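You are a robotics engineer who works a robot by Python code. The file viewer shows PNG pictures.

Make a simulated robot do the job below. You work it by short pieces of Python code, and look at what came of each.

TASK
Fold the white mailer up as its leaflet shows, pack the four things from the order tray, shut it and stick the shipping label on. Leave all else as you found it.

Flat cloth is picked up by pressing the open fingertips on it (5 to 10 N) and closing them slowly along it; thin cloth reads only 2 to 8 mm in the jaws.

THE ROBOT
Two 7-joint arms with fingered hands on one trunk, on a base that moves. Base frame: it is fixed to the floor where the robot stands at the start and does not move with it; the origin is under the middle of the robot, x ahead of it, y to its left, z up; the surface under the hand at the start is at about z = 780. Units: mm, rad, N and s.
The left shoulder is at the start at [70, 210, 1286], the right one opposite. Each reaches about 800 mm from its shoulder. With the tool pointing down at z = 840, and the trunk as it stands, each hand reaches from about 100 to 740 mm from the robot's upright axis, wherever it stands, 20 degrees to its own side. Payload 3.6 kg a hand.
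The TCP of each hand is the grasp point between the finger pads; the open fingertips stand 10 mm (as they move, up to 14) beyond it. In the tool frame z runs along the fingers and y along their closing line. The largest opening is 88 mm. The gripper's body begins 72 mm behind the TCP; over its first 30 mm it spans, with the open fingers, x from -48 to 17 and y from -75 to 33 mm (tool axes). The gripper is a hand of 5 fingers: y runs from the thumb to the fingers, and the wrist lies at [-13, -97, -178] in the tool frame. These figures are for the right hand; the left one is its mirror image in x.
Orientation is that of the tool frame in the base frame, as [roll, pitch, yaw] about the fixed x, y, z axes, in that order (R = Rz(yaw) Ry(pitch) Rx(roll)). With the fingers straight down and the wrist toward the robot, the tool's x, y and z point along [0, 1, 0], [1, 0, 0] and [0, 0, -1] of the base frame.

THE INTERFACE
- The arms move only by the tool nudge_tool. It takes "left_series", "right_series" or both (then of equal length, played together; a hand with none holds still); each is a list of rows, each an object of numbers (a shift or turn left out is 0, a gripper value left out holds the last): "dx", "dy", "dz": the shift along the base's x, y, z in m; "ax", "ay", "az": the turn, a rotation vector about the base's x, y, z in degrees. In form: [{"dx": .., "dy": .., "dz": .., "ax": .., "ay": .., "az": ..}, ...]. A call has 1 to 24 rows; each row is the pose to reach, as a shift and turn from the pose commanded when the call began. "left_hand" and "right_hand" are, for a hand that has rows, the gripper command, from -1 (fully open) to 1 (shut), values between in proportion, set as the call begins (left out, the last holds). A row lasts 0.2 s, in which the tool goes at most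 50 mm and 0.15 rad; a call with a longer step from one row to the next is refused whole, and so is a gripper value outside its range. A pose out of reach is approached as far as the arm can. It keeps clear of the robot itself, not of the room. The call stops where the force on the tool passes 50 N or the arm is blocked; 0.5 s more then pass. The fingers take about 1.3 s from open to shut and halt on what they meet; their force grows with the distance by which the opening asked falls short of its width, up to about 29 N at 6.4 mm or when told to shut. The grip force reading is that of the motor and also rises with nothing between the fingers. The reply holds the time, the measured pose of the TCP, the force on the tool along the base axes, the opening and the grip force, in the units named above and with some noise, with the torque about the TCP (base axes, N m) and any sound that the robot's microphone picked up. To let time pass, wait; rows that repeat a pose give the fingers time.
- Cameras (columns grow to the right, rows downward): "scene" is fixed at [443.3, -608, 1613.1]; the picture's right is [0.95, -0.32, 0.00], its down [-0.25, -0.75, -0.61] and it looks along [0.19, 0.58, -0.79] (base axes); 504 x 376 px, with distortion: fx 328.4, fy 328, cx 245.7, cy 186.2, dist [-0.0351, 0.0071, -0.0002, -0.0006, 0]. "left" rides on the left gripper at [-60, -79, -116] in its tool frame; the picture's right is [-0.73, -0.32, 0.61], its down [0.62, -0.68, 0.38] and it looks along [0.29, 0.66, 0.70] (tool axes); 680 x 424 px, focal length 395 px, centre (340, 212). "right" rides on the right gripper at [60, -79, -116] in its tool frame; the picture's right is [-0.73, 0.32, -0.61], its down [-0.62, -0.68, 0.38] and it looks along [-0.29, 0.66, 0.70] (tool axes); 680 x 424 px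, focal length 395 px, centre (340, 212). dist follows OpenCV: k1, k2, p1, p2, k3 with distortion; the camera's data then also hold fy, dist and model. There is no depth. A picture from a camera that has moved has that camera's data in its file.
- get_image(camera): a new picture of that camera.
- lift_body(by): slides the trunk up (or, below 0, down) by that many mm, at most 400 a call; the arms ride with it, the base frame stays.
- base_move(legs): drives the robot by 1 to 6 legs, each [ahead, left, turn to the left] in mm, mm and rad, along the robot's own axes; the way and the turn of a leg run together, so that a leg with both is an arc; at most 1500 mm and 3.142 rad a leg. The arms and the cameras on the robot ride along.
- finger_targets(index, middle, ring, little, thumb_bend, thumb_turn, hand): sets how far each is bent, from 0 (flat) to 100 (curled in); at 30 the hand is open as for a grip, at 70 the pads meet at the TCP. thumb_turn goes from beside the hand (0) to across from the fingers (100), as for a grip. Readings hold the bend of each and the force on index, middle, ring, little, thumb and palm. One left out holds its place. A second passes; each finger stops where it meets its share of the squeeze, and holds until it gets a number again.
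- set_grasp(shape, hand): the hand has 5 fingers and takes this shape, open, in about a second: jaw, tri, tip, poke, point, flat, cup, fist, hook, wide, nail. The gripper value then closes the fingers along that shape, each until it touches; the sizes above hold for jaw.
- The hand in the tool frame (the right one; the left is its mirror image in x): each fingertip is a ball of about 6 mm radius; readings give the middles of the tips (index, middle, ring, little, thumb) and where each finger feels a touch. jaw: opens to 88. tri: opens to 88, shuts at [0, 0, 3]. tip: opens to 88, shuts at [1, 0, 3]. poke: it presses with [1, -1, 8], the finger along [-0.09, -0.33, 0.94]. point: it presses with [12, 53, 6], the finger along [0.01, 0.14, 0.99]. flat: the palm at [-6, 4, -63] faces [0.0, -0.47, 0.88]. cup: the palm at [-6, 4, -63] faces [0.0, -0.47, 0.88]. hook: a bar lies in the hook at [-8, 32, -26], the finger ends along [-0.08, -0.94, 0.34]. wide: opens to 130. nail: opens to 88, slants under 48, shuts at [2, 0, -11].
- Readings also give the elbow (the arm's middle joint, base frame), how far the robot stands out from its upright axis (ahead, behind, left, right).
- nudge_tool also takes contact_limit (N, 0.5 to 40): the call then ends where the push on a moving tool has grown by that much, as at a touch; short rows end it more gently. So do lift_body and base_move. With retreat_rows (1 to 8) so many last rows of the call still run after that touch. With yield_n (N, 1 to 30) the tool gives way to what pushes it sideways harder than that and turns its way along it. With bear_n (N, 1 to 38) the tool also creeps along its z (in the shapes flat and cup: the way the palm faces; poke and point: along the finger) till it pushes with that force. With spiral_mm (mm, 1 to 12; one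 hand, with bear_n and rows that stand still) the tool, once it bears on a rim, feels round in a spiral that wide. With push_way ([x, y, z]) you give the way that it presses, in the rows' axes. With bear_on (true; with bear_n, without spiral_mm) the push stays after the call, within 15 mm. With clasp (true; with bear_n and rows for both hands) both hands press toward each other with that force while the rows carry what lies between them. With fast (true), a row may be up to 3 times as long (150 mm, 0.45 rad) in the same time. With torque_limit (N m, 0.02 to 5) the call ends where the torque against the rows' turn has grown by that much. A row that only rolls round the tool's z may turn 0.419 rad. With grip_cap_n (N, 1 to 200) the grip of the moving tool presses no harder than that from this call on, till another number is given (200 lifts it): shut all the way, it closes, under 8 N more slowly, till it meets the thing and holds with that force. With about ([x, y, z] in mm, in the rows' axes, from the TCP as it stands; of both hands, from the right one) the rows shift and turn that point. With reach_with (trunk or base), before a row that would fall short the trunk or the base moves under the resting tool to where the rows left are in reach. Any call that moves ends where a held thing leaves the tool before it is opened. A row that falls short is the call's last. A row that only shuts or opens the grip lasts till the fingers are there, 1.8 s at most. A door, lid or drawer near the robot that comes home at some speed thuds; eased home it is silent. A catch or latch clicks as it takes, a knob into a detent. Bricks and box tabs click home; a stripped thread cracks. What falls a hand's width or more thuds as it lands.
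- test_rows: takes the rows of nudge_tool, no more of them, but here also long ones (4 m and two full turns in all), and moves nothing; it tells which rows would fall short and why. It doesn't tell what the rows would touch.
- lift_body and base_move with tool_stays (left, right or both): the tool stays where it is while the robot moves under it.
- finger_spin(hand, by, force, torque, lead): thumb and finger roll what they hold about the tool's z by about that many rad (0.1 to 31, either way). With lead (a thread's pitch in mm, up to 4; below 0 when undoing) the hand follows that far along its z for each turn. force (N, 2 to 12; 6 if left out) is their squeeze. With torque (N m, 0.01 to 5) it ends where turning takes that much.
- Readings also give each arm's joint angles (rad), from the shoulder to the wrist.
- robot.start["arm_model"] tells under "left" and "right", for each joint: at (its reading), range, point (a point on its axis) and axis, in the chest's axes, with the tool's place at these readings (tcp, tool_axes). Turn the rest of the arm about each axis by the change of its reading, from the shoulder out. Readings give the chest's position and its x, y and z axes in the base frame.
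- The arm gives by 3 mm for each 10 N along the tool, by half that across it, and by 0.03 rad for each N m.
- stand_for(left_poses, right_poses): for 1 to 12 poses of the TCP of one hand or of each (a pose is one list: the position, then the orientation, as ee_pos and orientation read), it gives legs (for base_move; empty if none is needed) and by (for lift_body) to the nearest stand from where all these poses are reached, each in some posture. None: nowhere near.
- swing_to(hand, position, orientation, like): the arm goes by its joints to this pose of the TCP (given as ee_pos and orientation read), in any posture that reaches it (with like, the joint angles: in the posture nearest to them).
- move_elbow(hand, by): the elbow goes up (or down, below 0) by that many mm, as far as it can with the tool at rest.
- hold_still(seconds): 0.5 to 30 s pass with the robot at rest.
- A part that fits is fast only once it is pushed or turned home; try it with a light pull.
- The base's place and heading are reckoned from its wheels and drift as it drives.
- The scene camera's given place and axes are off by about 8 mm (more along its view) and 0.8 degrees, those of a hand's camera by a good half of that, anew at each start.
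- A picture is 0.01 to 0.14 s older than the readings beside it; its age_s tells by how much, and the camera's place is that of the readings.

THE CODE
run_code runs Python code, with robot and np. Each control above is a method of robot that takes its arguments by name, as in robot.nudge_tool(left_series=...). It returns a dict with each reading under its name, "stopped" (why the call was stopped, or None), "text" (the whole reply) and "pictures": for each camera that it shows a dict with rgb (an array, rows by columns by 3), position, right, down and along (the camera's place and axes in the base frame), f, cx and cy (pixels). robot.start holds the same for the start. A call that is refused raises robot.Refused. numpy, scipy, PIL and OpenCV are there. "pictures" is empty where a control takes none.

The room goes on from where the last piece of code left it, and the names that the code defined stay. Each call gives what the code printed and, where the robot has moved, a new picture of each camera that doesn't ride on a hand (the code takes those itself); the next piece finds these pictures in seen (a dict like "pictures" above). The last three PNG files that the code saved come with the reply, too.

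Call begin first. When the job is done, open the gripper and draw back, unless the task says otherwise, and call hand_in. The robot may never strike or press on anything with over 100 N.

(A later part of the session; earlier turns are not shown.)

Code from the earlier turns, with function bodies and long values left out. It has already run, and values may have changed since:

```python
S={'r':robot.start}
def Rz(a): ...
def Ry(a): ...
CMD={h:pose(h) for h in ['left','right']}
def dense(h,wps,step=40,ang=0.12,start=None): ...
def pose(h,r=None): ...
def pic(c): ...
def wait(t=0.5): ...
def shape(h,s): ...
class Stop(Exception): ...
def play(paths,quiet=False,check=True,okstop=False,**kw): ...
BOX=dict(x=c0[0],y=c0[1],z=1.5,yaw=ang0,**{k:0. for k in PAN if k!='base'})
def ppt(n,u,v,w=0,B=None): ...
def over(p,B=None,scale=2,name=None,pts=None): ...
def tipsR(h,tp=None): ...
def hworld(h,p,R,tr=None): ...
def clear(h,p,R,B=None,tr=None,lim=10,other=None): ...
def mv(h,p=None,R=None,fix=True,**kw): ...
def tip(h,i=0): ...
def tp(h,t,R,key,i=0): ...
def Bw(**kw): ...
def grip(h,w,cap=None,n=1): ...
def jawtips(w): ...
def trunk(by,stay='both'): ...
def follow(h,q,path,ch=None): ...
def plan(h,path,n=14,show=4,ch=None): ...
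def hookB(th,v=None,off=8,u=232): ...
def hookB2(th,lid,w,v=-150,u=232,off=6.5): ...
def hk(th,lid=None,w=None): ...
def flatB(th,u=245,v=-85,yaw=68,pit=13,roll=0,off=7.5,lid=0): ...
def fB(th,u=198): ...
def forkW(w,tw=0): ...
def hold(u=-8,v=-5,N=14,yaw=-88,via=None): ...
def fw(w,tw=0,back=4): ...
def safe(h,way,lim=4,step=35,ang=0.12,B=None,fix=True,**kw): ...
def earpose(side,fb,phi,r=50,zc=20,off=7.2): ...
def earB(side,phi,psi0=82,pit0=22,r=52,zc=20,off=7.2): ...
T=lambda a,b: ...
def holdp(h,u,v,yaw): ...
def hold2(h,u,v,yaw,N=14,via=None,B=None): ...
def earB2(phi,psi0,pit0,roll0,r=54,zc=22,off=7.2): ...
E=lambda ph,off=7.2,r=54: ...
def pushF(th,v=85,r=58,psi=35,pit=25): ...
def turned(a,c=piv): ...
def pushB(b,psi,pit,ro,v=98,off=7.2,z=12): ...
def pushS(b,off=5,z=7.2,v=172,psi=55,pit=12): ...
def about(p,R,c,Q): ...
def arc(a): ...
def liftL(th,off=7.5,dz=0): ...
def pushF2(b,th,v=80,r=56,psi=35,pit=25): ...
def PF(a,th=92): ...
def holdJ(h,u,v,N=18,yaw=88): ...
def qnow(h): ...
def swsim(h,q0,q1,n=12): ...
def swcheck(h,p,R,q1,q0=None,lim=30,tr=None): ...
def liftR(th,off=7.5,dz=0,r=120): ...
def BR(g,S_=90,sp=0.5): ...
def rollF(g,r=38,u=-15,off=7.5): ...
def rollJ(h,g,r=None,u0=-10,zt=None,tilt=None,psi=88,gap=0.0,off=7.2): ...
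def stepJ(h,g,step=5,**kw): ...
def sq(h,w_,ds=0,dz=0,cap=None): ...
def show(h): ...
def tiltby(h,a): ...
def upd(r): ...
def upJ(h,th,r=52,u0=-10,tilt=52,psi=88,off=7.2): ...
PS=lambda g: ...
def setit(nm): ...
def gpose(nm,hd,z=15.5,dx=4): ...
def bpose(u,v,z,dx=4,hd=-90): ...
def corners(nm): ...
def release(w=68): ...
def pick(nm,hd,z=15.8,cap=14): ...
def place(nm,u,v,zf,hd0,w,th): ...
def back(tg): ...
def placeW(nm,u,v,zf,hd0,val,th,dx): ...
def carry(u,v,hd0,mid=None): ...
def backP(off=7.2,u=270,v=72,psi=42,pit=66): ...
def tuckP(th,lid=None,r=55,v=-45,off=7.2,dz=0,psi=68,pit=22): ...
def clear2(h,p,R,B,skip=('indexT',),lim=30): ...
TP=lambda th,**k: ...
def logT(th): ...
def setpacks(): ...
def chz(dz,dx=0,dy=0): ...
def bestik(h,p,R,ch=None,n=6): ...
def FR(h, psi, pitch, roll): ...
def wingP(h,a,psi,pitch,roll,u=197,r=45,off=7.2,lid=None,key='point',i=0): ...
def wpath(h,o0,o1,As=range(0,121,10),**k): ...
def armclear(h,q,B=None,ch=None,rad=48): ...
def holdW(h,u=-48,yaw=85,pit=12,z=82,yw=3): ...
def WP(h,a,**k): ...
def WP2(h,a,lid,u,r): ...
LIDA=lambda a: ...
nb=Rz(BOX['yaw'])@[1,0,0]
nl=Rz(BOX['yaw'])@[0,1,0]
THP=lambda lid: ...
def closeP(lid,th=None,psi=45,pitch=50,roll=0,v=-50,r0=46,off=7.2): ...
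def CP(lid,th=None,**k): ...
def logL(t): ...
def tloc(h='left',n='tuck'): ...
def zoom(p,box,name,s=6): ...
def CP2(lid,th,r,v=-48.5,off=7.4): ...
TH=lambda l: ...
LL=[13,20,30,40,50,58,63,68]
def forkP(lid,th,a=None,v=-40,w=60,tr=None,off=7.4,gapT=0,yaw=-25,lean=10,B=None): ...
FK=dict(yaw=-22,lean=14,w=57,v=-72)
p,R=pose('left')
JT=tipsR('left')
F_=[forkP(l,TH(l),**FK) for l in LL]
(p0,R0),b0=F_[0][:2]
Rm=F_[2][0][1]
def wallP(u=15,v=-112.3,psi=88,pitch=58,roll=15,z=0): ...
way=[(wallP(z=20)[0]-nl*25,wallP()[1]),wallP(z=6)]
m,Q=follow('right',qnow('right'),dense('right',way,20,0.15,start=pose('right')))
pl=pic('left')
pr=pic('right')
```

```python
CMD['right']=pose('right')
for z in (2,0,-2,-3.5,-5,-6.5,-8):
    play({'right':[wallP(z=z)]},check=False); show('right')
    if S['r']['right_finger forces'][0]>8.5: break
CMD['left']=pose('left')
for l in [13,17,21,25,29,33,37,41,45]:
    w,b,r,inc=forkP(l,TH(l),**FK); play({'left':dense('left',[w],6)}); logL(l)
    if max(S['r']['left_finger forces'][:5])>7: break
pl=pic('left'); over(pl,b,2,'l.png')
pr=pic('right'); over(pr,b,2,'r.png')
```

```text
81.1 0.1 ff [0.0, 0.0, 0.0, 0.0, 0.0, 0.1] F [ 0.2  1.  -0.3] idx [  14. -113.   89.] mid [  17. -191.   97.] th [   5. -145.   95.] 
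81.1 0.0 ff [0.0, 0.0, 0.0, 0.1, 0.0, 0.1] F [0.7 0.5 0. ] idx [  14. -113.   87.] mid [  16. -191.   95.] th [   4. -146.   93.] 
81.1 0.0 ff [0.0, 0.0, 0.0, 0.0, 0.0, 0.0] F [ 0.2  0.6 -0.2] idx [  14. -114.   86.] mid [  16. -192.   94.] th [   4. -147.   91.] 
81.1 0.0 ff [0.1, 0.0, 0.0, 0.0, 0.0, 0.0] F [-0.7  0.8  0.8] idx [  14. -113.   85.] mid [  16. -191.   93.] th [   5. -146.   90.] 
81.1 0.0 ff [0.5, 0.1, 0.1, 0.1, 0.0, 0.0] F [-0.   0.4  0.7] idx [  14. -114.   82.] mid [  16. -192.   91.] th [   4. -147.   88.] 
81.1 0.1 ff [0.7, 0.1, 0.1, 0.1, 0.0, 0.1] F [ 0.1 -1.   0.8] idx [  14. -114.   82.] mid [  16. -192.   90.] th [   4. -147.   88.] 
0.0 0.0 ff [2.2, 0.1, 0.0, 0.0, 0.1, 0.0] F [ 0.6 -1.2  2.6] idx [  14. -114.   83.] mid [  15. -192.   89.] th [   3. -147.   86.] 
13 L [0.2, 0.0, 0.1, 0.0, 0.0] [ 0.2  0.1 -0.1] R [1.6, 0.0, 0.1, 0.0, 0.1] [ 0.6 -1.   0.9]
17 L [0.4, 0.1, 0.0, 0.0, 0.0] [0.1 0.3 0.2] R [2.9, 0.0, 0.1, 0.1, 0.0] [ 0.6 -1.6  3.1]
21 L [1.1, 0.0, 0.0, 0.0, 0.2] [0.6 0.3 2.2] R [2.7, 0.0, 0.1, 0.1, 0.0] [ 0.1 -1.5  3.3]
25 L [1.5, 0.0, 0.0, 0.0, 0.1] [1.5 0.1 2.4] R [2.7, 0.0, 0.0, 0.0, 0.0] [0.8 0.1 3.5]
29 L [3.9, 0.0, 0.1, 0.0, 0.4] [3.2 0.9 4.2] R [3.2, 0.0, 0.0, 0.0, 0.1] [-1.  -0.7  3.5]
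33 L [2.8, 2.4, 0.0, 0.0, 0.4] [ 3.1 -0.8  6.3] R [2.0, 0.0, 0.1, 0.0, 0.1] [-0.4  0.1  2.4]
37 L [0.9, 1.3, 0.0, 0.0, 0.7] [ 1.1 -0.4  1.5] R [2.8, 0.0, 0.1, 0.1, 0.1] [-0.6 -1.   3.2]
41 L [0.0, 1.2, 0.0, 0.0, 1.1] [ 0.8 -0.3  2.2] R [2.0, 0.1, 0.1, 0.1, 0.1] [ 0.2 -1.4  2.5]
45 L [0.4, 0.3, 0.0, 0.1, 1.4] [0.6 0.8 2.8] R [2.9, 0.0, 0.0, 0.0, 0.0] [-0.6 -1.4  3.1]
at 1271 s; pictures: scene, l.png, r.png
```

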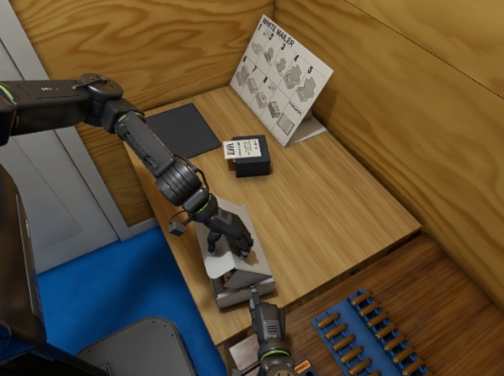

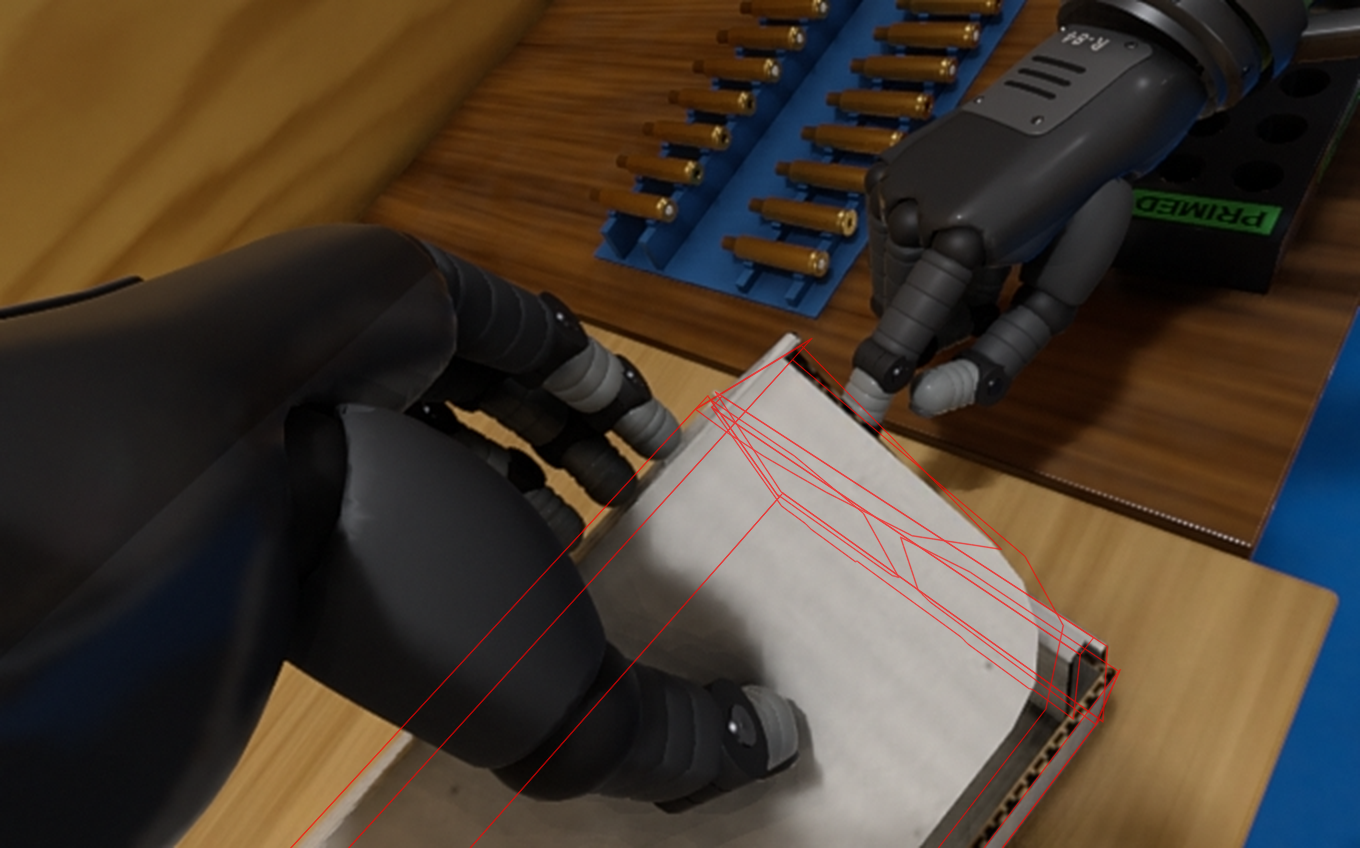

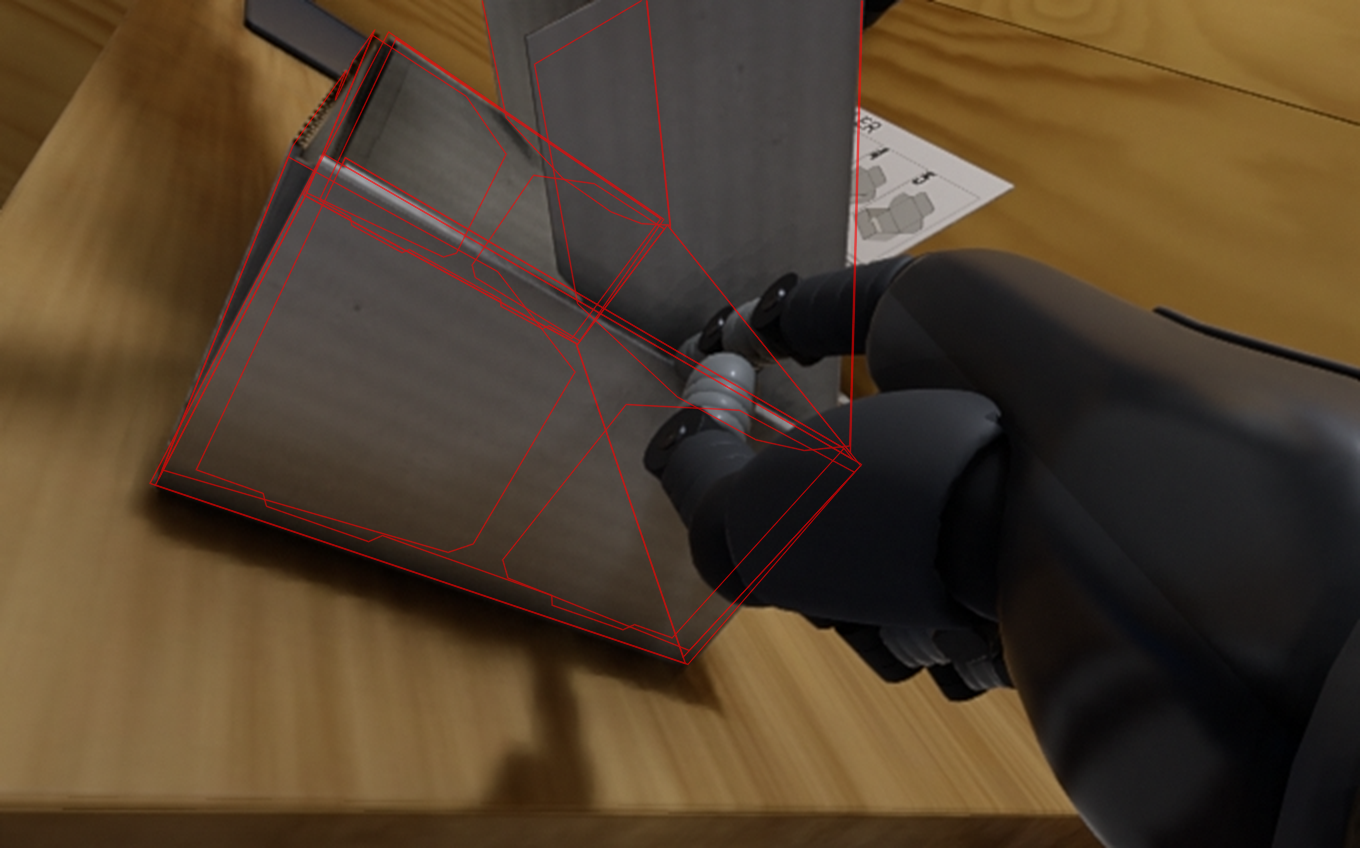

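```python
play({'right':[wallP(z=-2),wallP(z=1),wallP(z=1,v=-110.3)]},check=False)
for z in (-3,-6,-8,-10,-12):
    play({'right':[wallP(z=z,v=-110.3)]},check=False); wait(0.5); show('right')
    if S['r']['right_finger forces'][0]>8: break
pr=pic('right'); over(pr,b,2,'r.png')
```

```text
80.6 0.0 ff [0.1, 0.1, 0.0, 0.0, 0.0, 0.0] F [-0.2 -0.5 -0.6] idx [  14. -110.   85.] mid [  16. -188.   93.] th [   4. -143.   90.] 
0.1 0.1 ff [1.7, 0.1, 0.0, 0.0, 0.1, 0.0] F [-0.1 -0.3  1.9] idx [  15. -111.   84.] mid [  16. -190.   91.] th [   4. -145.   88.] 
80.7 0.0 ff [2.8, 0.0, 0.1, 0.1, 0.0, 0.1] F [0.3 0.5 3.1] idx [  15. -110.   82.] mid [  16. -189.   89.] th [   4. -143.   86.] 
0.0 0.1 ff [5.4, 0.0, 0.0, 0.0, 0.1, 0.1] F [ 0.5 -1.5  5.7] idx [  16. -111.   81.] mid [  17. -190.   89.] th [   6. -144.   87.] 
0.0 0.1 ff [7.9, 0.0, 0.0, 0.1, 0.0, 0.1] F [-0.4 -1.5  7.5] idx [  15. -109.   82.] mid [  16. -189.   89.] th [   4. -144.   87.]
at 1278 s; pictures: scene, r.png
```

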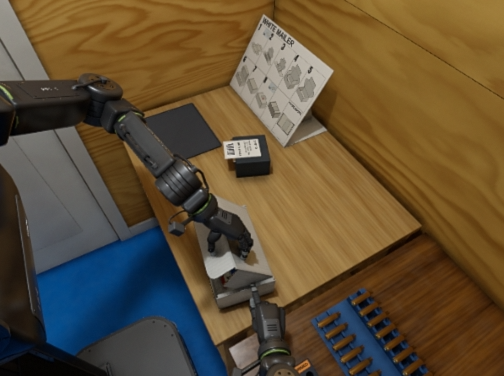

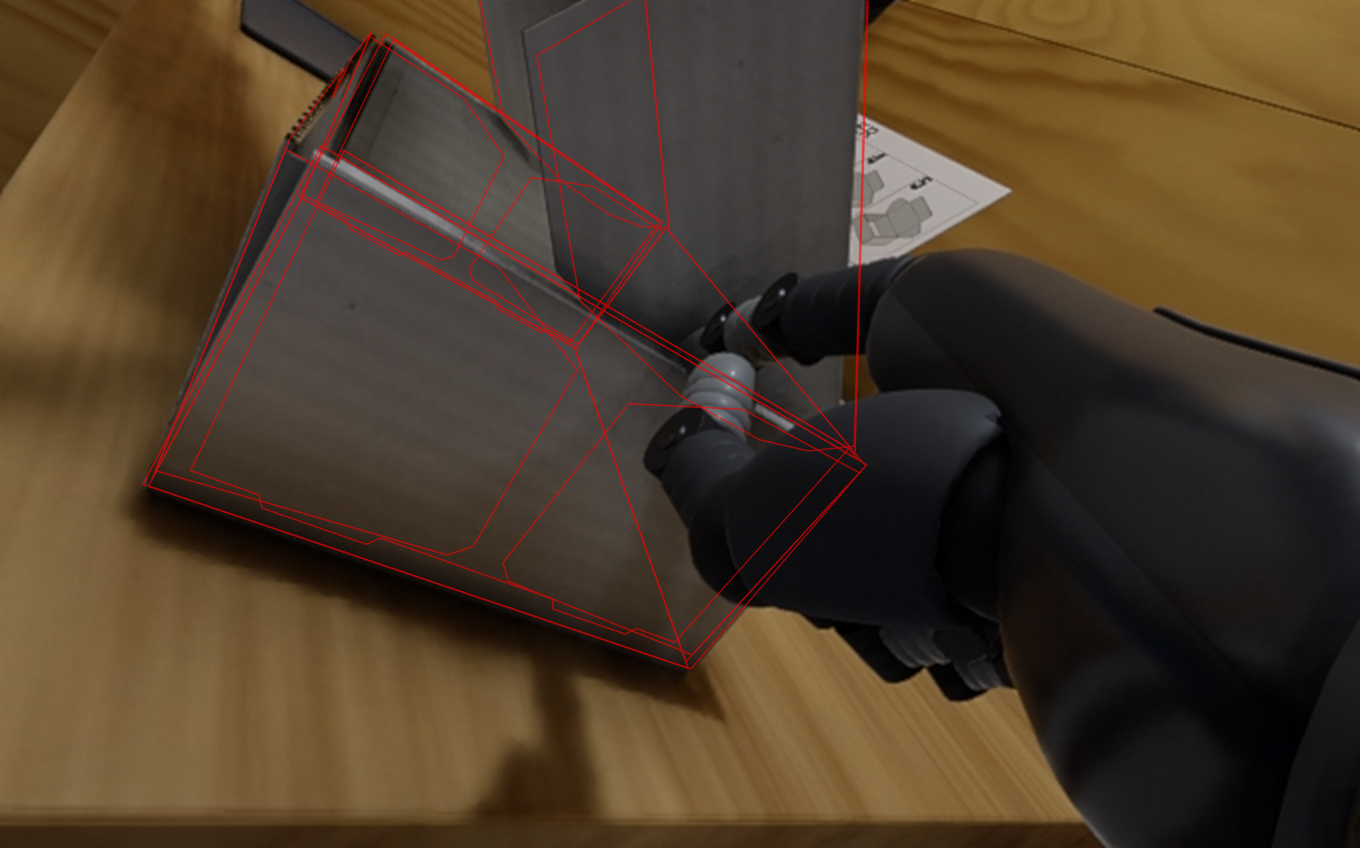

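```python
CMD['left']=pose('left')
for l,th in [(47,82),(49,86),(51,90),(53,94),(55,98),(57,101)]:
    w,b,r,inc=forkP(l,th,**FK); play({'left':dense('left',[w],6,0.08)}); logL((l,th))
    if max(S['r']['left_finger forces'][:5])>8: break
pl=pic('left'); over(pl,b,2,'l.png')
pr=pic('right'); over(pr,b,2,'r.png'); zoom(pr,(100,0,300,140),'z1.png',6)
```

```text
(47, 82) L [0.3, 0.2, 0.0, 0.1, 1.8] [ 0.  -0.1  1.1] R [8.2, 0.0, 0.0, 0.1, 0.1] [-0.9 -0.9  8.2]
  >> stopped in row 2 (left hand): the held thing left the tool; the commanded pose is now the measured one
STOPPED: stopped in row 2 (left hand): the held thing left the tool; the commanded pose is now the measured one
left: pos [ 91.6 115.6 160.5] err [0. 0. 0.] 0.0deg F [-0.5 -0.5  1.9] w 56.9 ff [0.3, 0.0, 0.1, 0.0, 0.7, 0.0] elb [-52. 501. 357.]
Traceback (most recent call last):
  File "code249", line 3, in <module>
    w,b,r,inc=forkP(l,th,**FK); play({'left':dense('left',[w],6,0.08)}); logL((l,th))
                                ~~~~^^^^^^^^^^^^^^^^^^^^^^^^^^^^^^^^^^^
  File "code23", line 22, in play
    if not okstop: rep(hs); raise Stop(r['stopped'])
                            ^^^^^^^^^^^^^^^^^^^^^^^^
Stop: stopped in row 2 (left hand): the held thing left the tool; the commanded pose is now the measured one
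at 1280 s; pictures: scene
```

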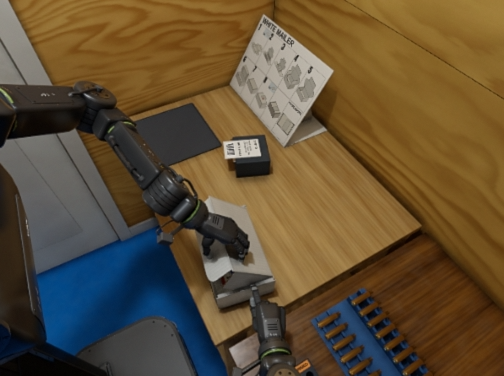

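```python
def goL(w,step=6):
    for k in range(3):
        r=play({'left':dense('left',[w],step,0.08)},okstop=True)
        if not r['stopped']: return
        if 'held thing' not in r['stopped']: raise Stop(r['stopped'])
for l,th in [(49,86),(51,90),(53,94),(55,98),(57,101)]:
    w,b,r,inc=forkP(l,th,**FK); goL(w); logL((l,th))
    if max(S['r']['left_finger forces'][:5])>8: break
pl=pic('left'); over(pl,b,2,'l.png')
pr=pic('right'); over(pr,b,2,'r.png'); zoom(pr,(100,0,300,140),'z1.png',6)
```

```text
(49, 86) L [0.0, 0.0, 0.1, 0.1, 1.7] [-0.4  0.9  2.5] R [4.1, 0.0, 0.0, 0.0, 0.0] [ 0.4 -0.2  4.8]
(51, 90) L [0.2, 0.1, 0.1, 0.0, 1.8] [-0.4  1.   2.6] R [3.5, 0.2, 0.0, 0.0, 0.0] [ 0.4 -0.4  4.1]
(53, 94) L [0.0, 0.1, 0.0, 0.1, 2.1] [-1.2  0.7  2.4] R [3.0, 0.0, 0.0, 0.0, 0.0] [-1.2 -0.6  3.1]
(55, 98) L [0.1, 0.0, 0.1, 0.0, 1.9] [-1.8 -0.1  0.6] R [3.1, 0.1, 0.0, 0.0, 0.0] [-0.6 -0.7  2.3]
(57, 101) L [0.0, 0.1, 0.0, 0.1, 2.8] [-2.4  0.4  2.1] R [3.1, 0.0, 0.1, 0.0, 0.0] [ 0.4 -0.5  2.2]
at 1285 s; pictures: scene, l.png, r.png, z1.png
```

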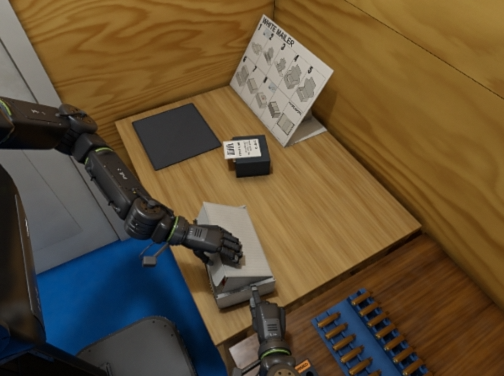

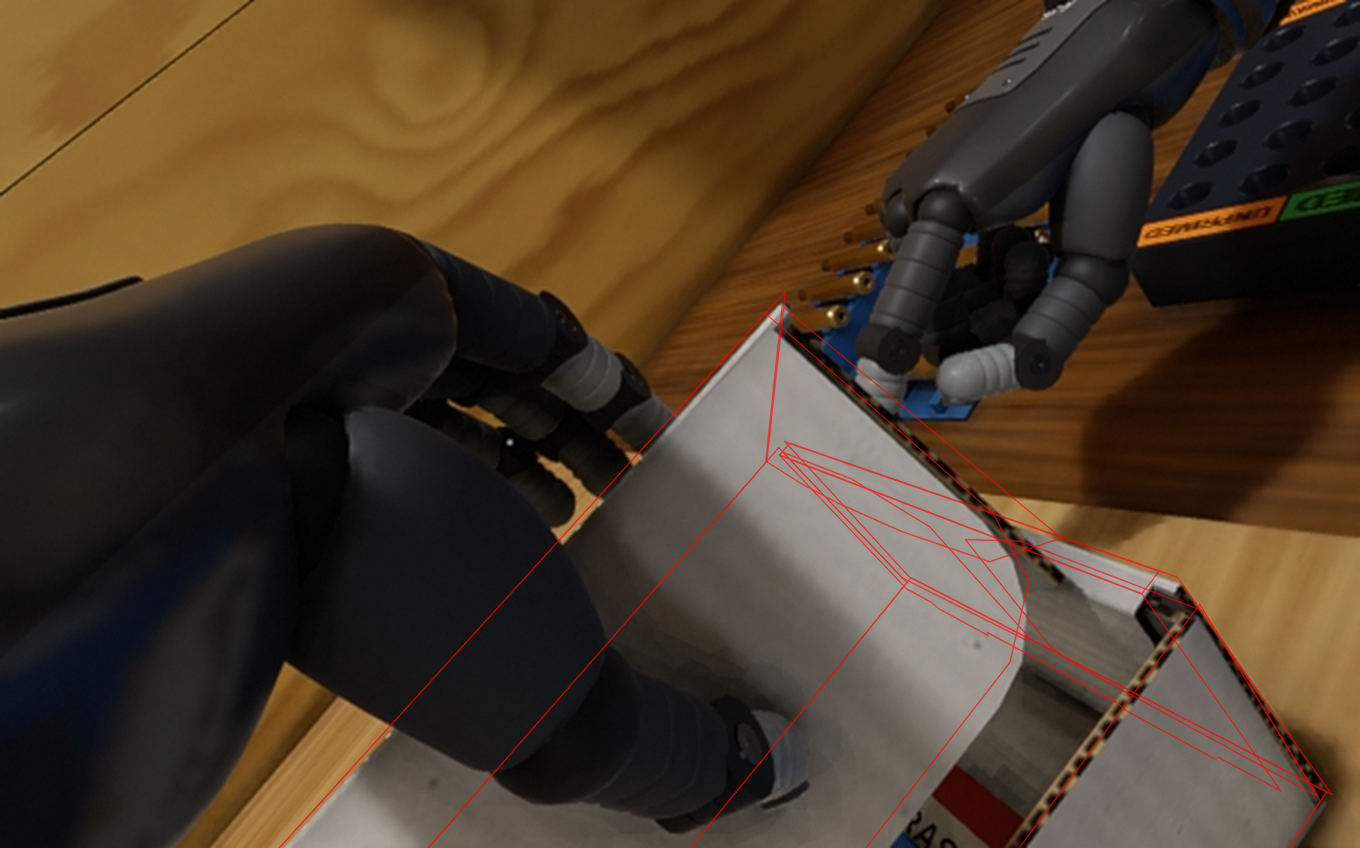

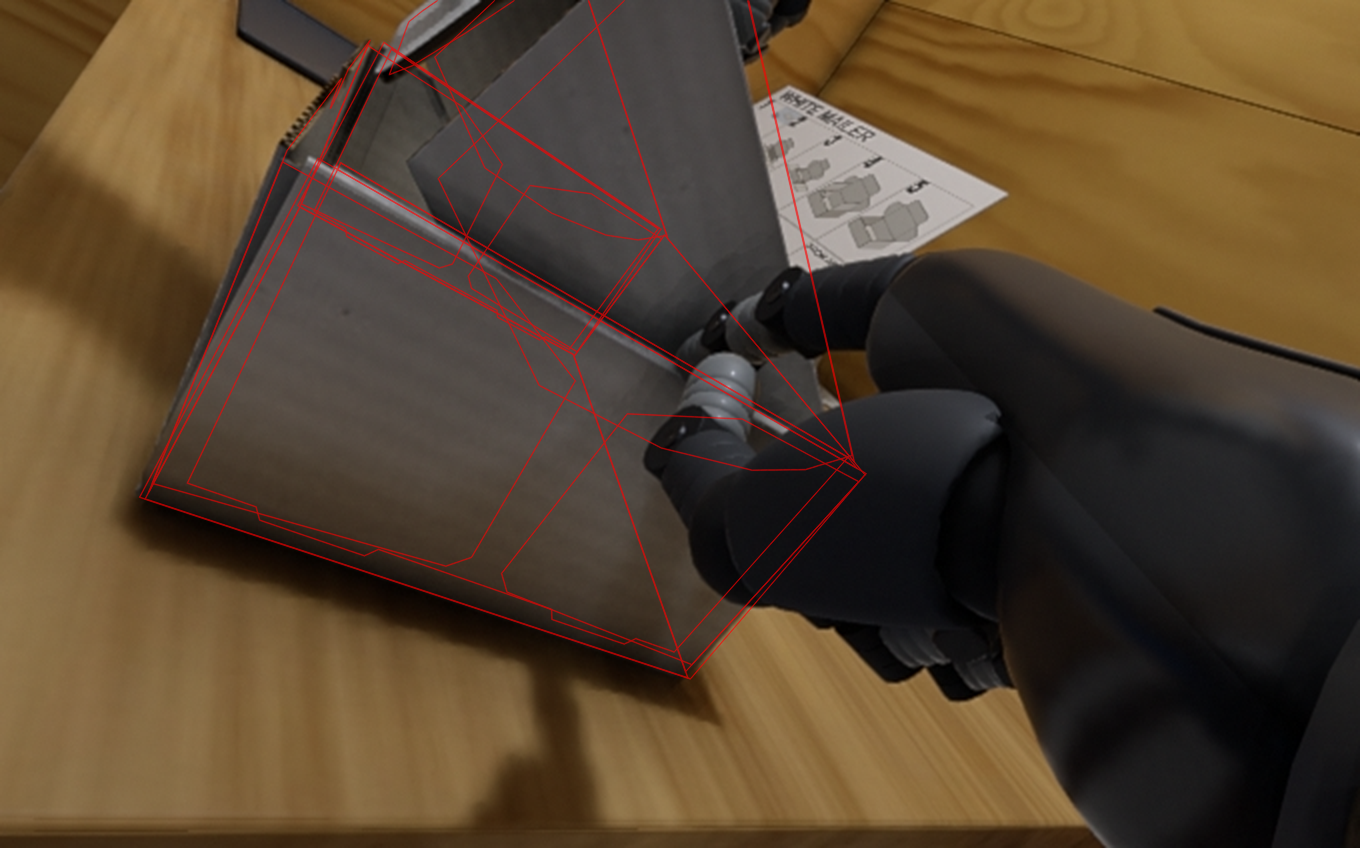

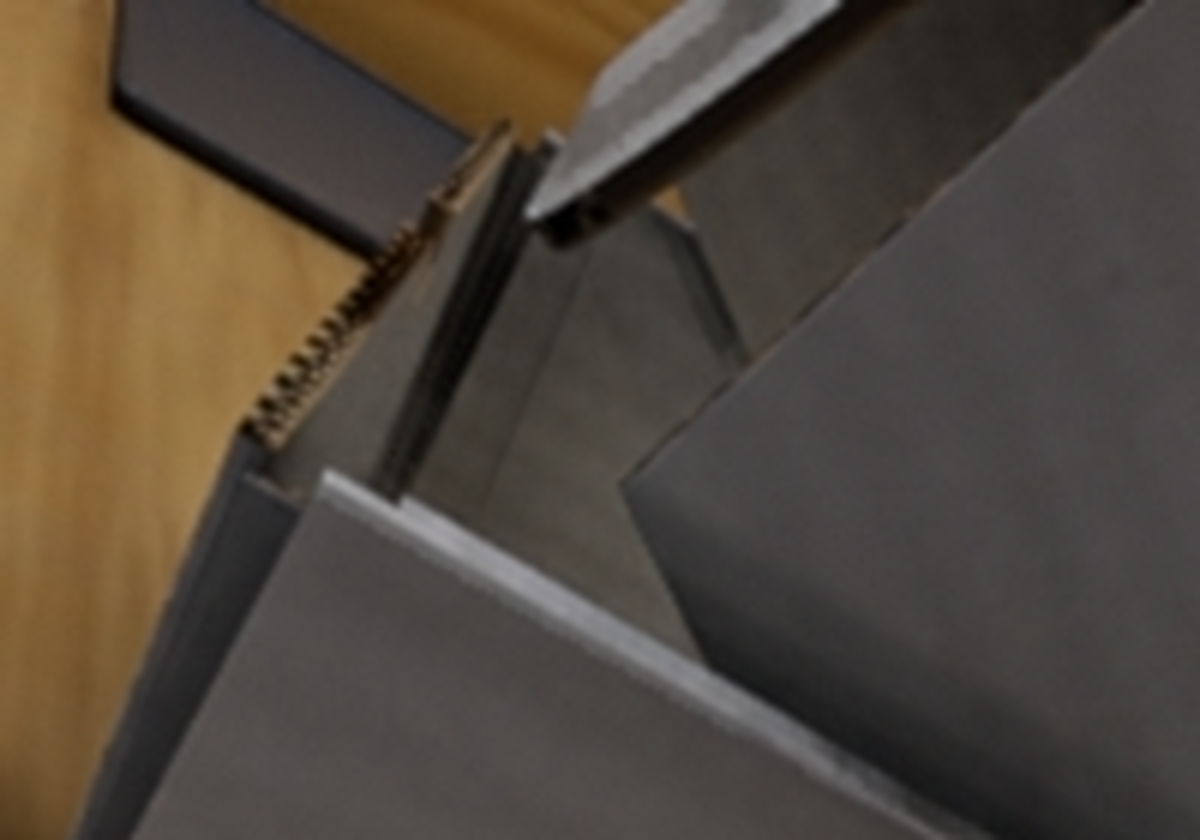

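```python
play({'right':[wallP(z=-11.5,v=-110.3)]},check=False) if False else None
CMD['right']=pose('right'); p,R=CMD['right']; play({'right':[(p-[0,0,5],R)]*2},check=False,okstop=True); show('right')
for l,th in [(59,101.5),(61,101.5),(63,101.5),(65.5,101),(68,100.5)]:
    w,b,r,inc=forkP(l,th,**FK); goL(w); logL((l,th))
    if max(S['r']['left_finger forces'][:5])>7: break
pl=pic('left'); over(pl,b,2,'l.png')
pr=pic('right'); over(pr,b,2,'r.png'); zoom(pr,(100,0,300,140),'z1.png',6)
```

```text
0.1 0.1 ff [7.6, 0.0, 0.0, 0.0, 0.1, 0.1] F [-0.6 -2.3  5.9] idx [  18. -109.   82.] mid [  18. -190.   86.] th [   6. -145.   84.] 
(59, 101.5) L [0.0, 0.1, 0.0, 0.1, 2.3] [-2.   0.5  1.5] R [9.1, 0.1, 0.0, 0.0, 0.0] [-0.3 -1.2  9.1]
(61, 101.5) L [0.1, 0.1, 0.0, 0.0, 2.0] [-1.5  0.1  2.5] R [10.0, 0.0, 0.0, 0.1, 0.0] [-0.3 -0.6  9.3]
(63, 101.5) L [0.0, 0.0, 0.0, 0.0, 2.0] [-1.6  0.7  1.5] R [10.4, 0.0, 0.0, 0.0, 0.0] [-1.5  1.  10.1]
(65.5, 101) L [0.1, 0.0, 0.1, 0.0, 2.6] [-2.2 -1.1  2.7] R [10.6, 0.0, 0.1, 0.0, 0.1] [ 0.4  0.3 11.6]
(68, 100.5) L [0.0, 0.0, 0.0, 0.0, 2.5] [-2.5  0.1  1. ] R [11.1, 0.1, 0.0, 0.0, 0.0] [ 0.2  0.1 10.3]
at 1290 s; pictures: scene, l.png, r.png, z1.png
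```

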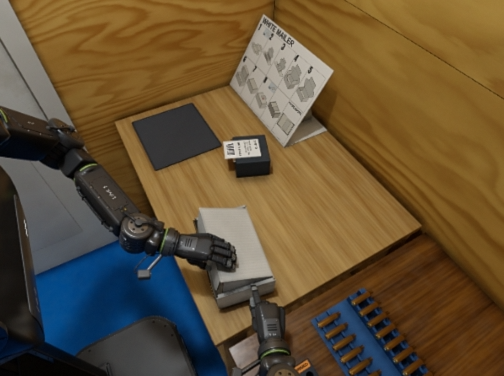

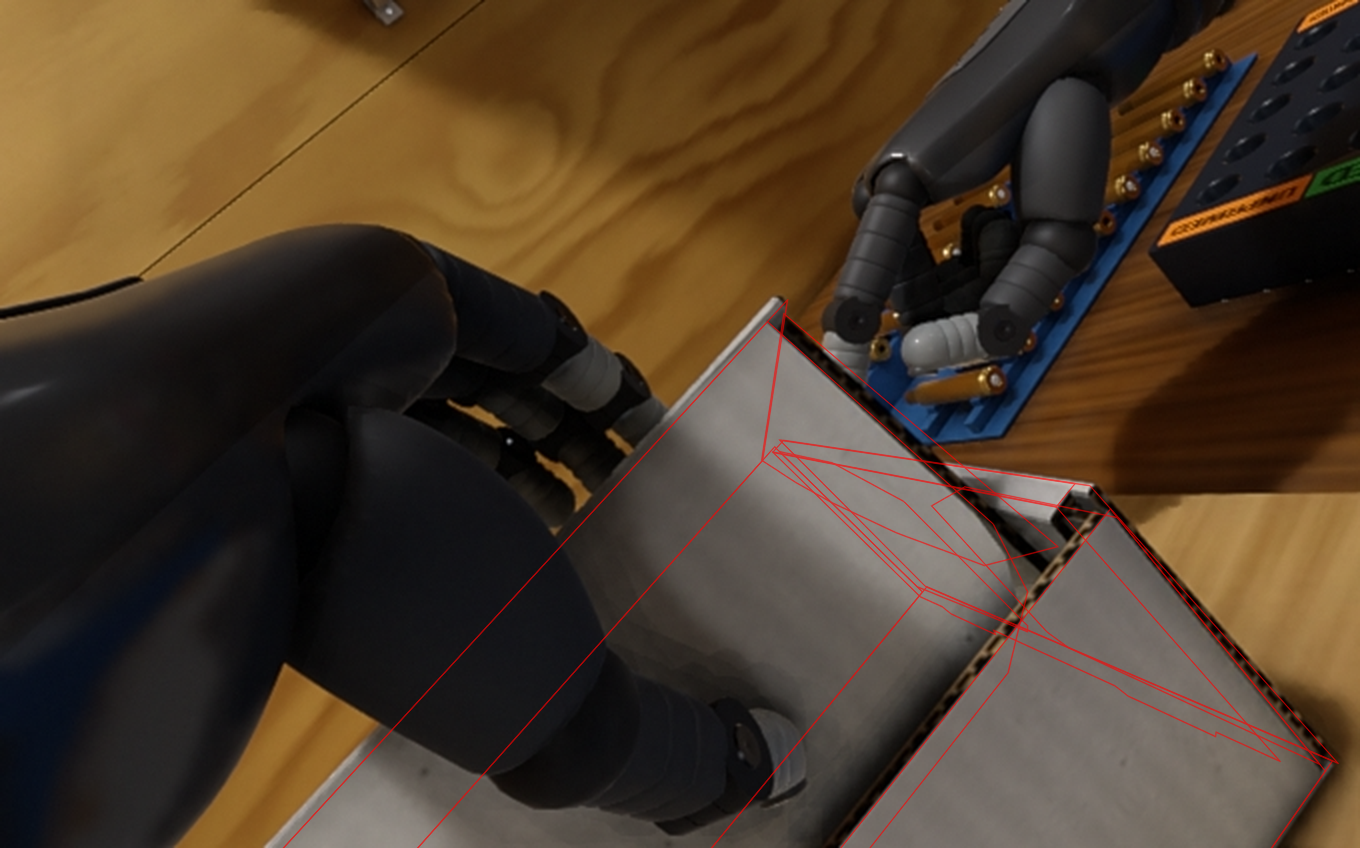

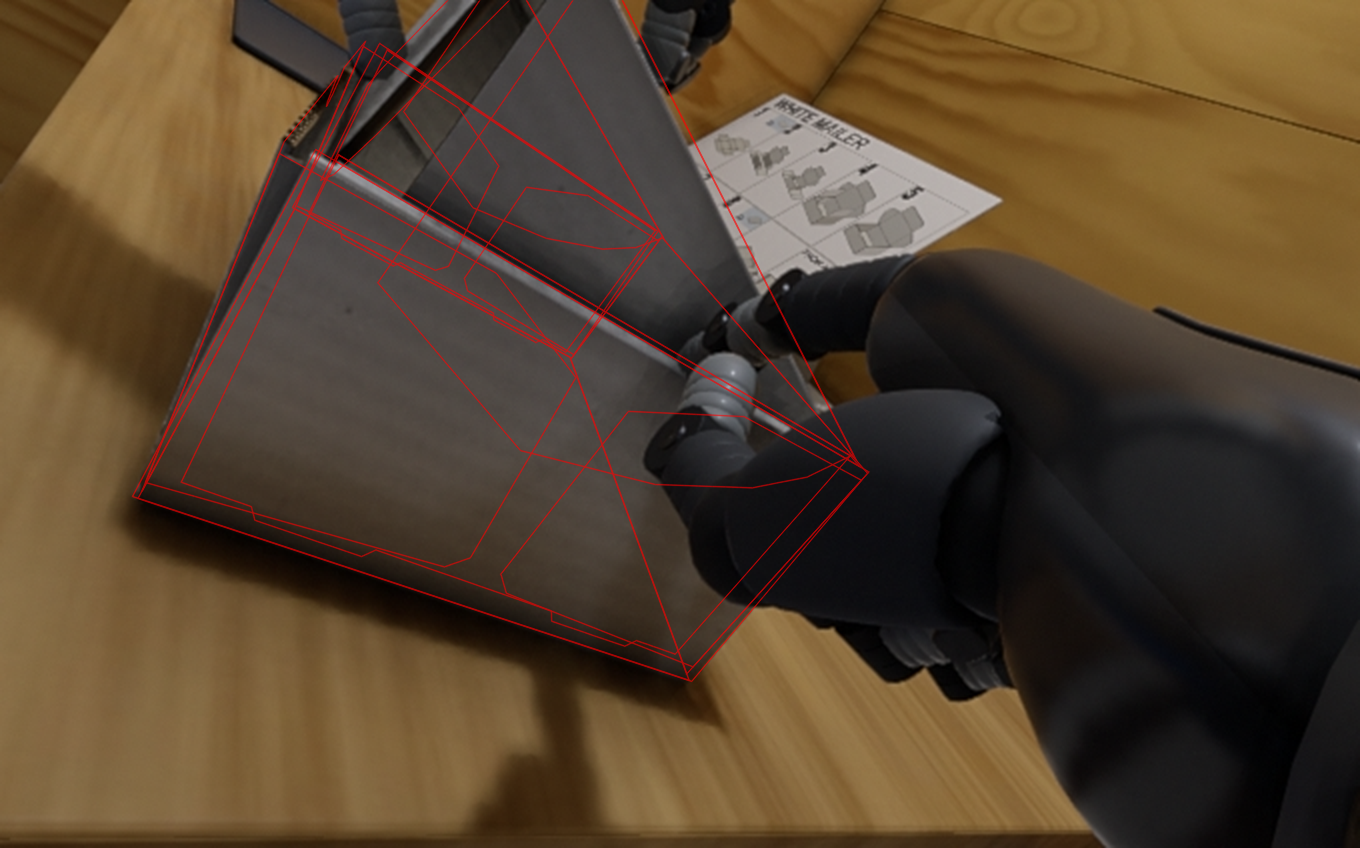

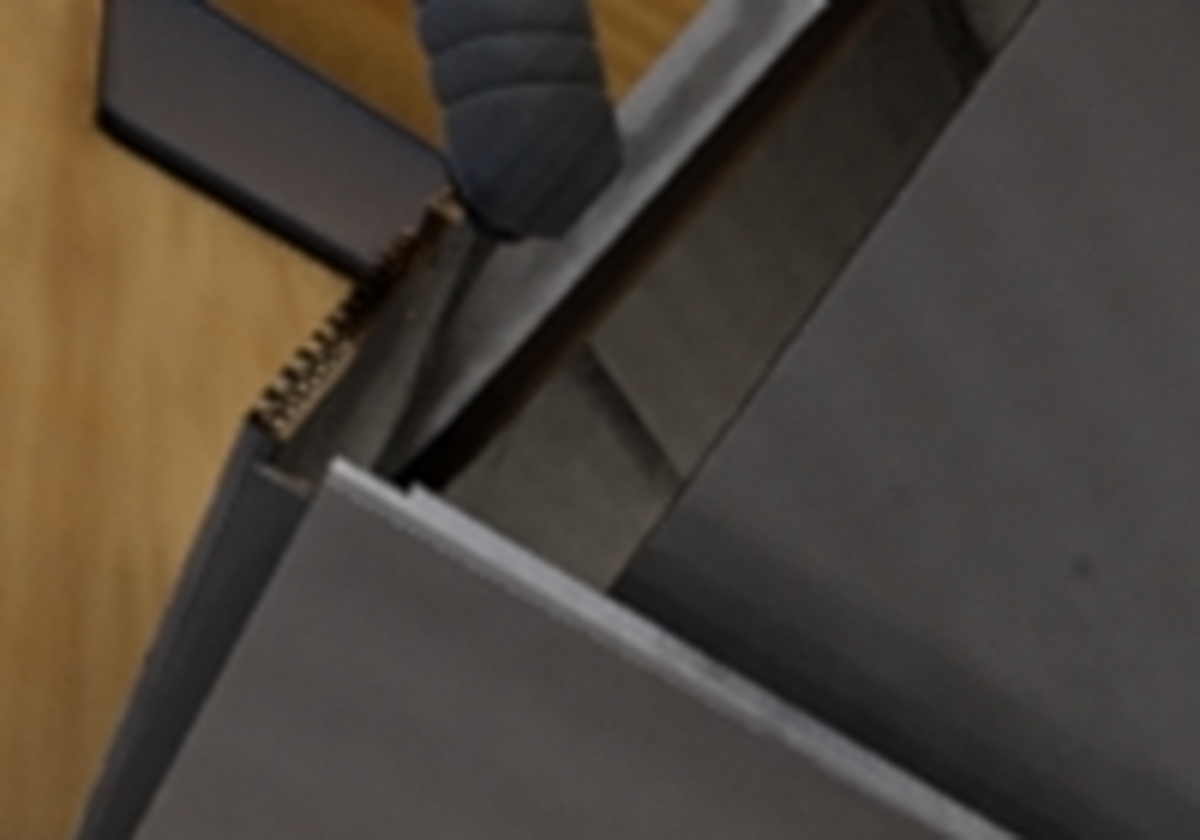

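```python
CMD['left']=pose('left'); p,R=CMD['left']; c=tip('left'); Rb=Rz(BOX['yaw'])
def rotv(a): return Rb@Ry(a)@Rb.T
for a in (4,8,14,22,30):
    w=about(p,R,c,rotv(a)); w=(w[0]-[0,0,min(a,8)/8*2.0],w[1]); goL(w); logL(a)
print(tloc('left','base'),clear('left',*pose('left'),B=Bw(lid=69,tuck=97),lim=12))
p,R=pose('right'); mv('right',p+[0,0,16]-nl*3,R,step=5,fix=False,okstop=True)
mv('right',p+[0,0,45]-nl*50-nb*15,FR('right',85,48,28),fix=False,okstop=True); logL('free')
b=Bw(lid=69,tuck=97)
pl=pic('left'); over(pl,b,2,'l.png')
pr=pic('right'); over(pr,b,2,'r.png')
```

```text
4 L [0.0, 0.1, 0.0, 0.0, 1.6] [-1.6  0.3  1.4] R [11.2, 0.0, 0.1, 0.0, 0.0] [-0.5 -0.8 11.4]
8 L [0.9, 0.0, 0.0, 0.1, 0.1] [-0.3 -0.8  0.9] R [11.2, 0.1, 0.1, 0.0, 0.0] [-0.1 -0.3 11.9]
14 L [0.5, 0.0, 0.1, 0.1, 0.0] [ 1.2 -0.3 -0.1] R [12.0, 0.0, 0.0, 0.1, 0.1] [-0.5 -1.2 11.7]
22 L [0.8, 0.6, 0.0, 0.0, 0.0] [0.1 0.  1.1] R [11.4, 0.0, 0.0, 0.1, 0.0] [-1.1  0.2 11.3]
30 L [0.9, 0.8, 0.0, 0.1, 0.0] [ 1.2 -0.4  1.5] R [11.2, 0.0, 0.0, 0.1, 0.1] [-0.8 -0.7 11.5]
[-20.4 -73.7 129.4] {'lid': ('indexT', 1.8)}
right: pos [111.    4.6  65.6] err [-3.7 -2.1 -4. ] 1.1deg F [-0.7  0.4  0.3] w 80.5 ff [0.0, 0.0, 0.0, 0.0, 0.0, 0.0] elb [-191. -263.  286.]
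right: pos [ 92.  -36.6  99.2] err [0.9 0.  0.6] 0.2deg F [ 0.7 -0.2 -0.2] w 0.0 ff [0.0, 0.0, 0.0, 0.0, 0.0, 0.0] elb [-246. -280.  296.]
free L [0.1, 2.7, 0.0, 0.0, 0.1] [0.3 1.  1.8] R [0.0, 0.0, 0.0, 0.0, 0.0] [ 0.7 -0.1 -0.2]
at 1296 s; pictures: scene, l.png, r.png
```

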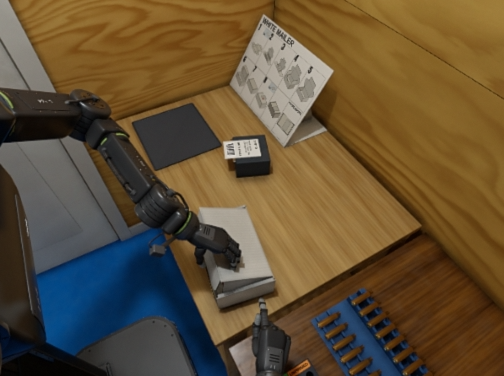

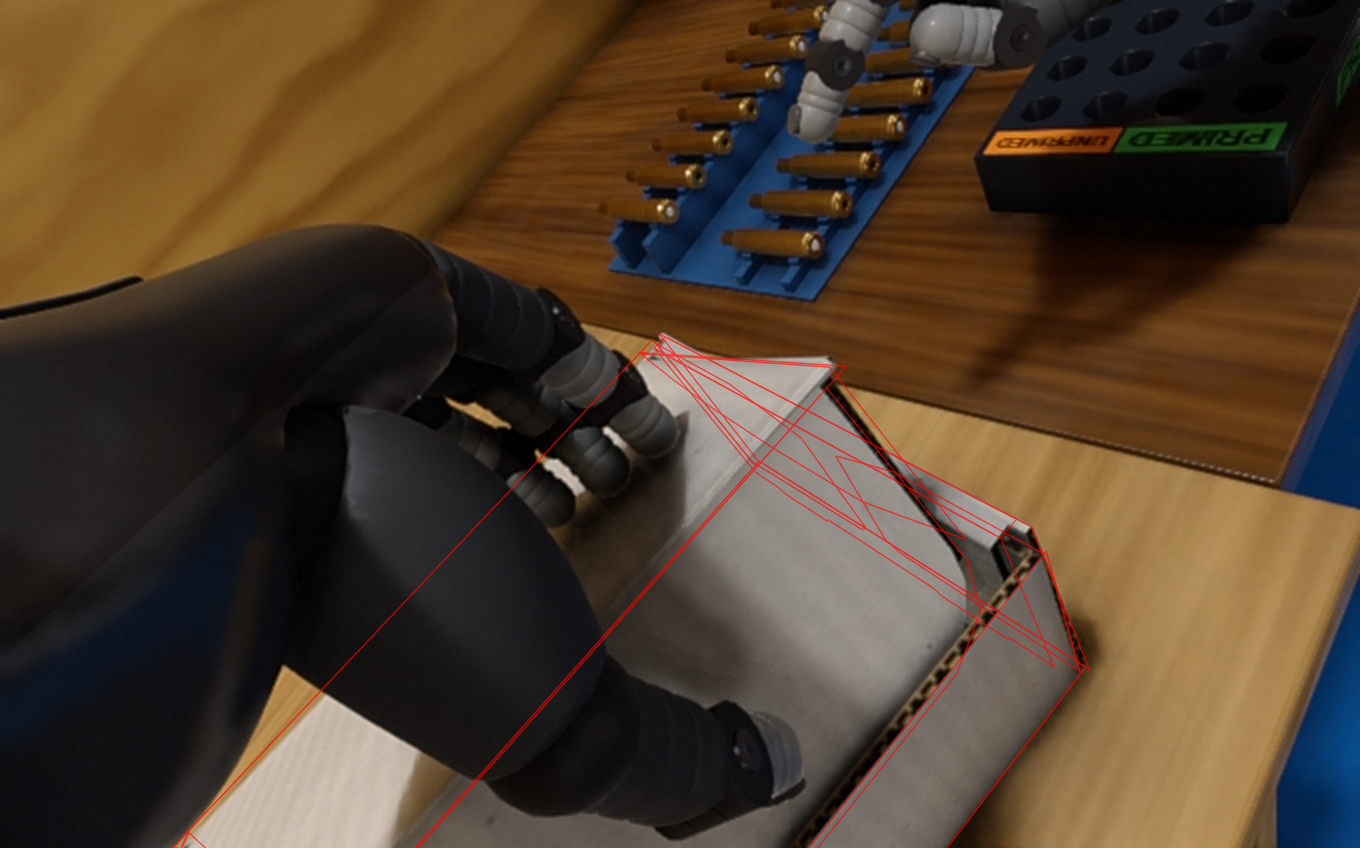

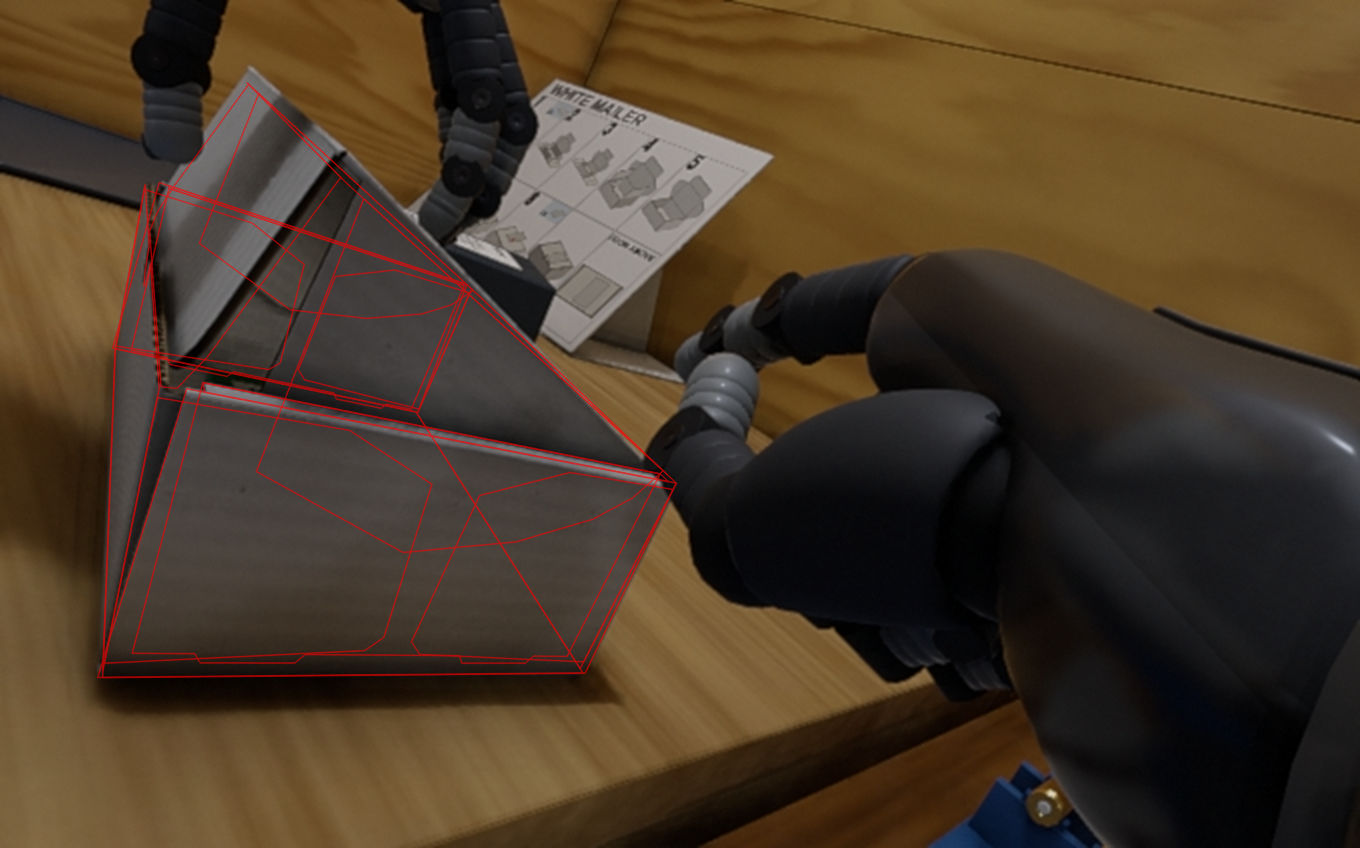

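```python
BOX.update(lid=68,tuck=97); lc=tloc('left','lid'); print(lc)
CMD['left']=pose('left'); p,R=CMD['left']; tv=R.T@(tip('left')-p)
for l in (71,74,77,80,83,86,88,90):
    b=Bw(lid=l); Rn=rotv(np.interp(l,[68,80],[0,6]))@R
    goL((ppt('lid',lc[0],lc[1],lc[2],b)-Rn@tv,Rn)); logL(l)
    if sum(S['r']['left_finger forces'][:5])>12: break
b=Bw(lid=l,tuck=90)
pl=pic('left'); over(pl,b,2,'l.png')
pr=pic('right'); over(pr,b,2,'r.png')
```

```text
[256.6 -73.6  -7.6]
71 L [0.1, 2.8, 0.0, 0.0, 0.0] [ 0.4 -0.2  2.6] R [0.0, 0.0, 0.0, 0.0, 0.0] [ 0.1 -0.1 -0.8]
74 L [0.0, 2.1, 0.0, 0.0, 0.0] [ 0.5 -1.6  1.5] R [0.0, 0.1, 0.0, 0.1, 0.1] [-0.3 -0.2 -0.4]
77 L [0.0, 2.6, 0.0, 0.1, 0.0] [1.9 0.2 1.8] R [0.0, 0.0, 0.1, 0.0, 0.0] [-0.1 -0.2  0.2]
80 L [0.0, 2.2, 0.0, 0.0, 0.0] [1.5 1.2 2.1] R [0.1, 0.1, 0.1, 0.0, 0.1] [-0.3 -0.1  0.6]
83 L [0.0, 1.3, 0.0, 0.0, 0.0] [ 0.4 -0.9  1.8] R [0.1, 0.0, 0.0, 0.0, 0.0] [ 0.8  0.  -0.4]
86 L [0.1, 1.1, 0.1, 0.0, 0.1] [0.8 1.1 0.9] R [0.0, 0.1, 0.1, 0.1, 0.0] [-0.1  0.5 -1.2]
88 L [0.0, 1.7, 0.0, 0.0, 0.1] [-0.4  0.1  1.6] R [0.1, 0.1, 0.1, 0.0, 0.1] [-0.3 -0.  -0.5]
90 L [0.0, 1.8, 0.0, 0.0, 0.0] [-0.9 -1.   1.3] R [0.0, 0.0, 0.0, 0.1, 0.0] [-0.7 -0.7  0.3]
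at 1302 s; pictures: scene, l.png, r.png
```

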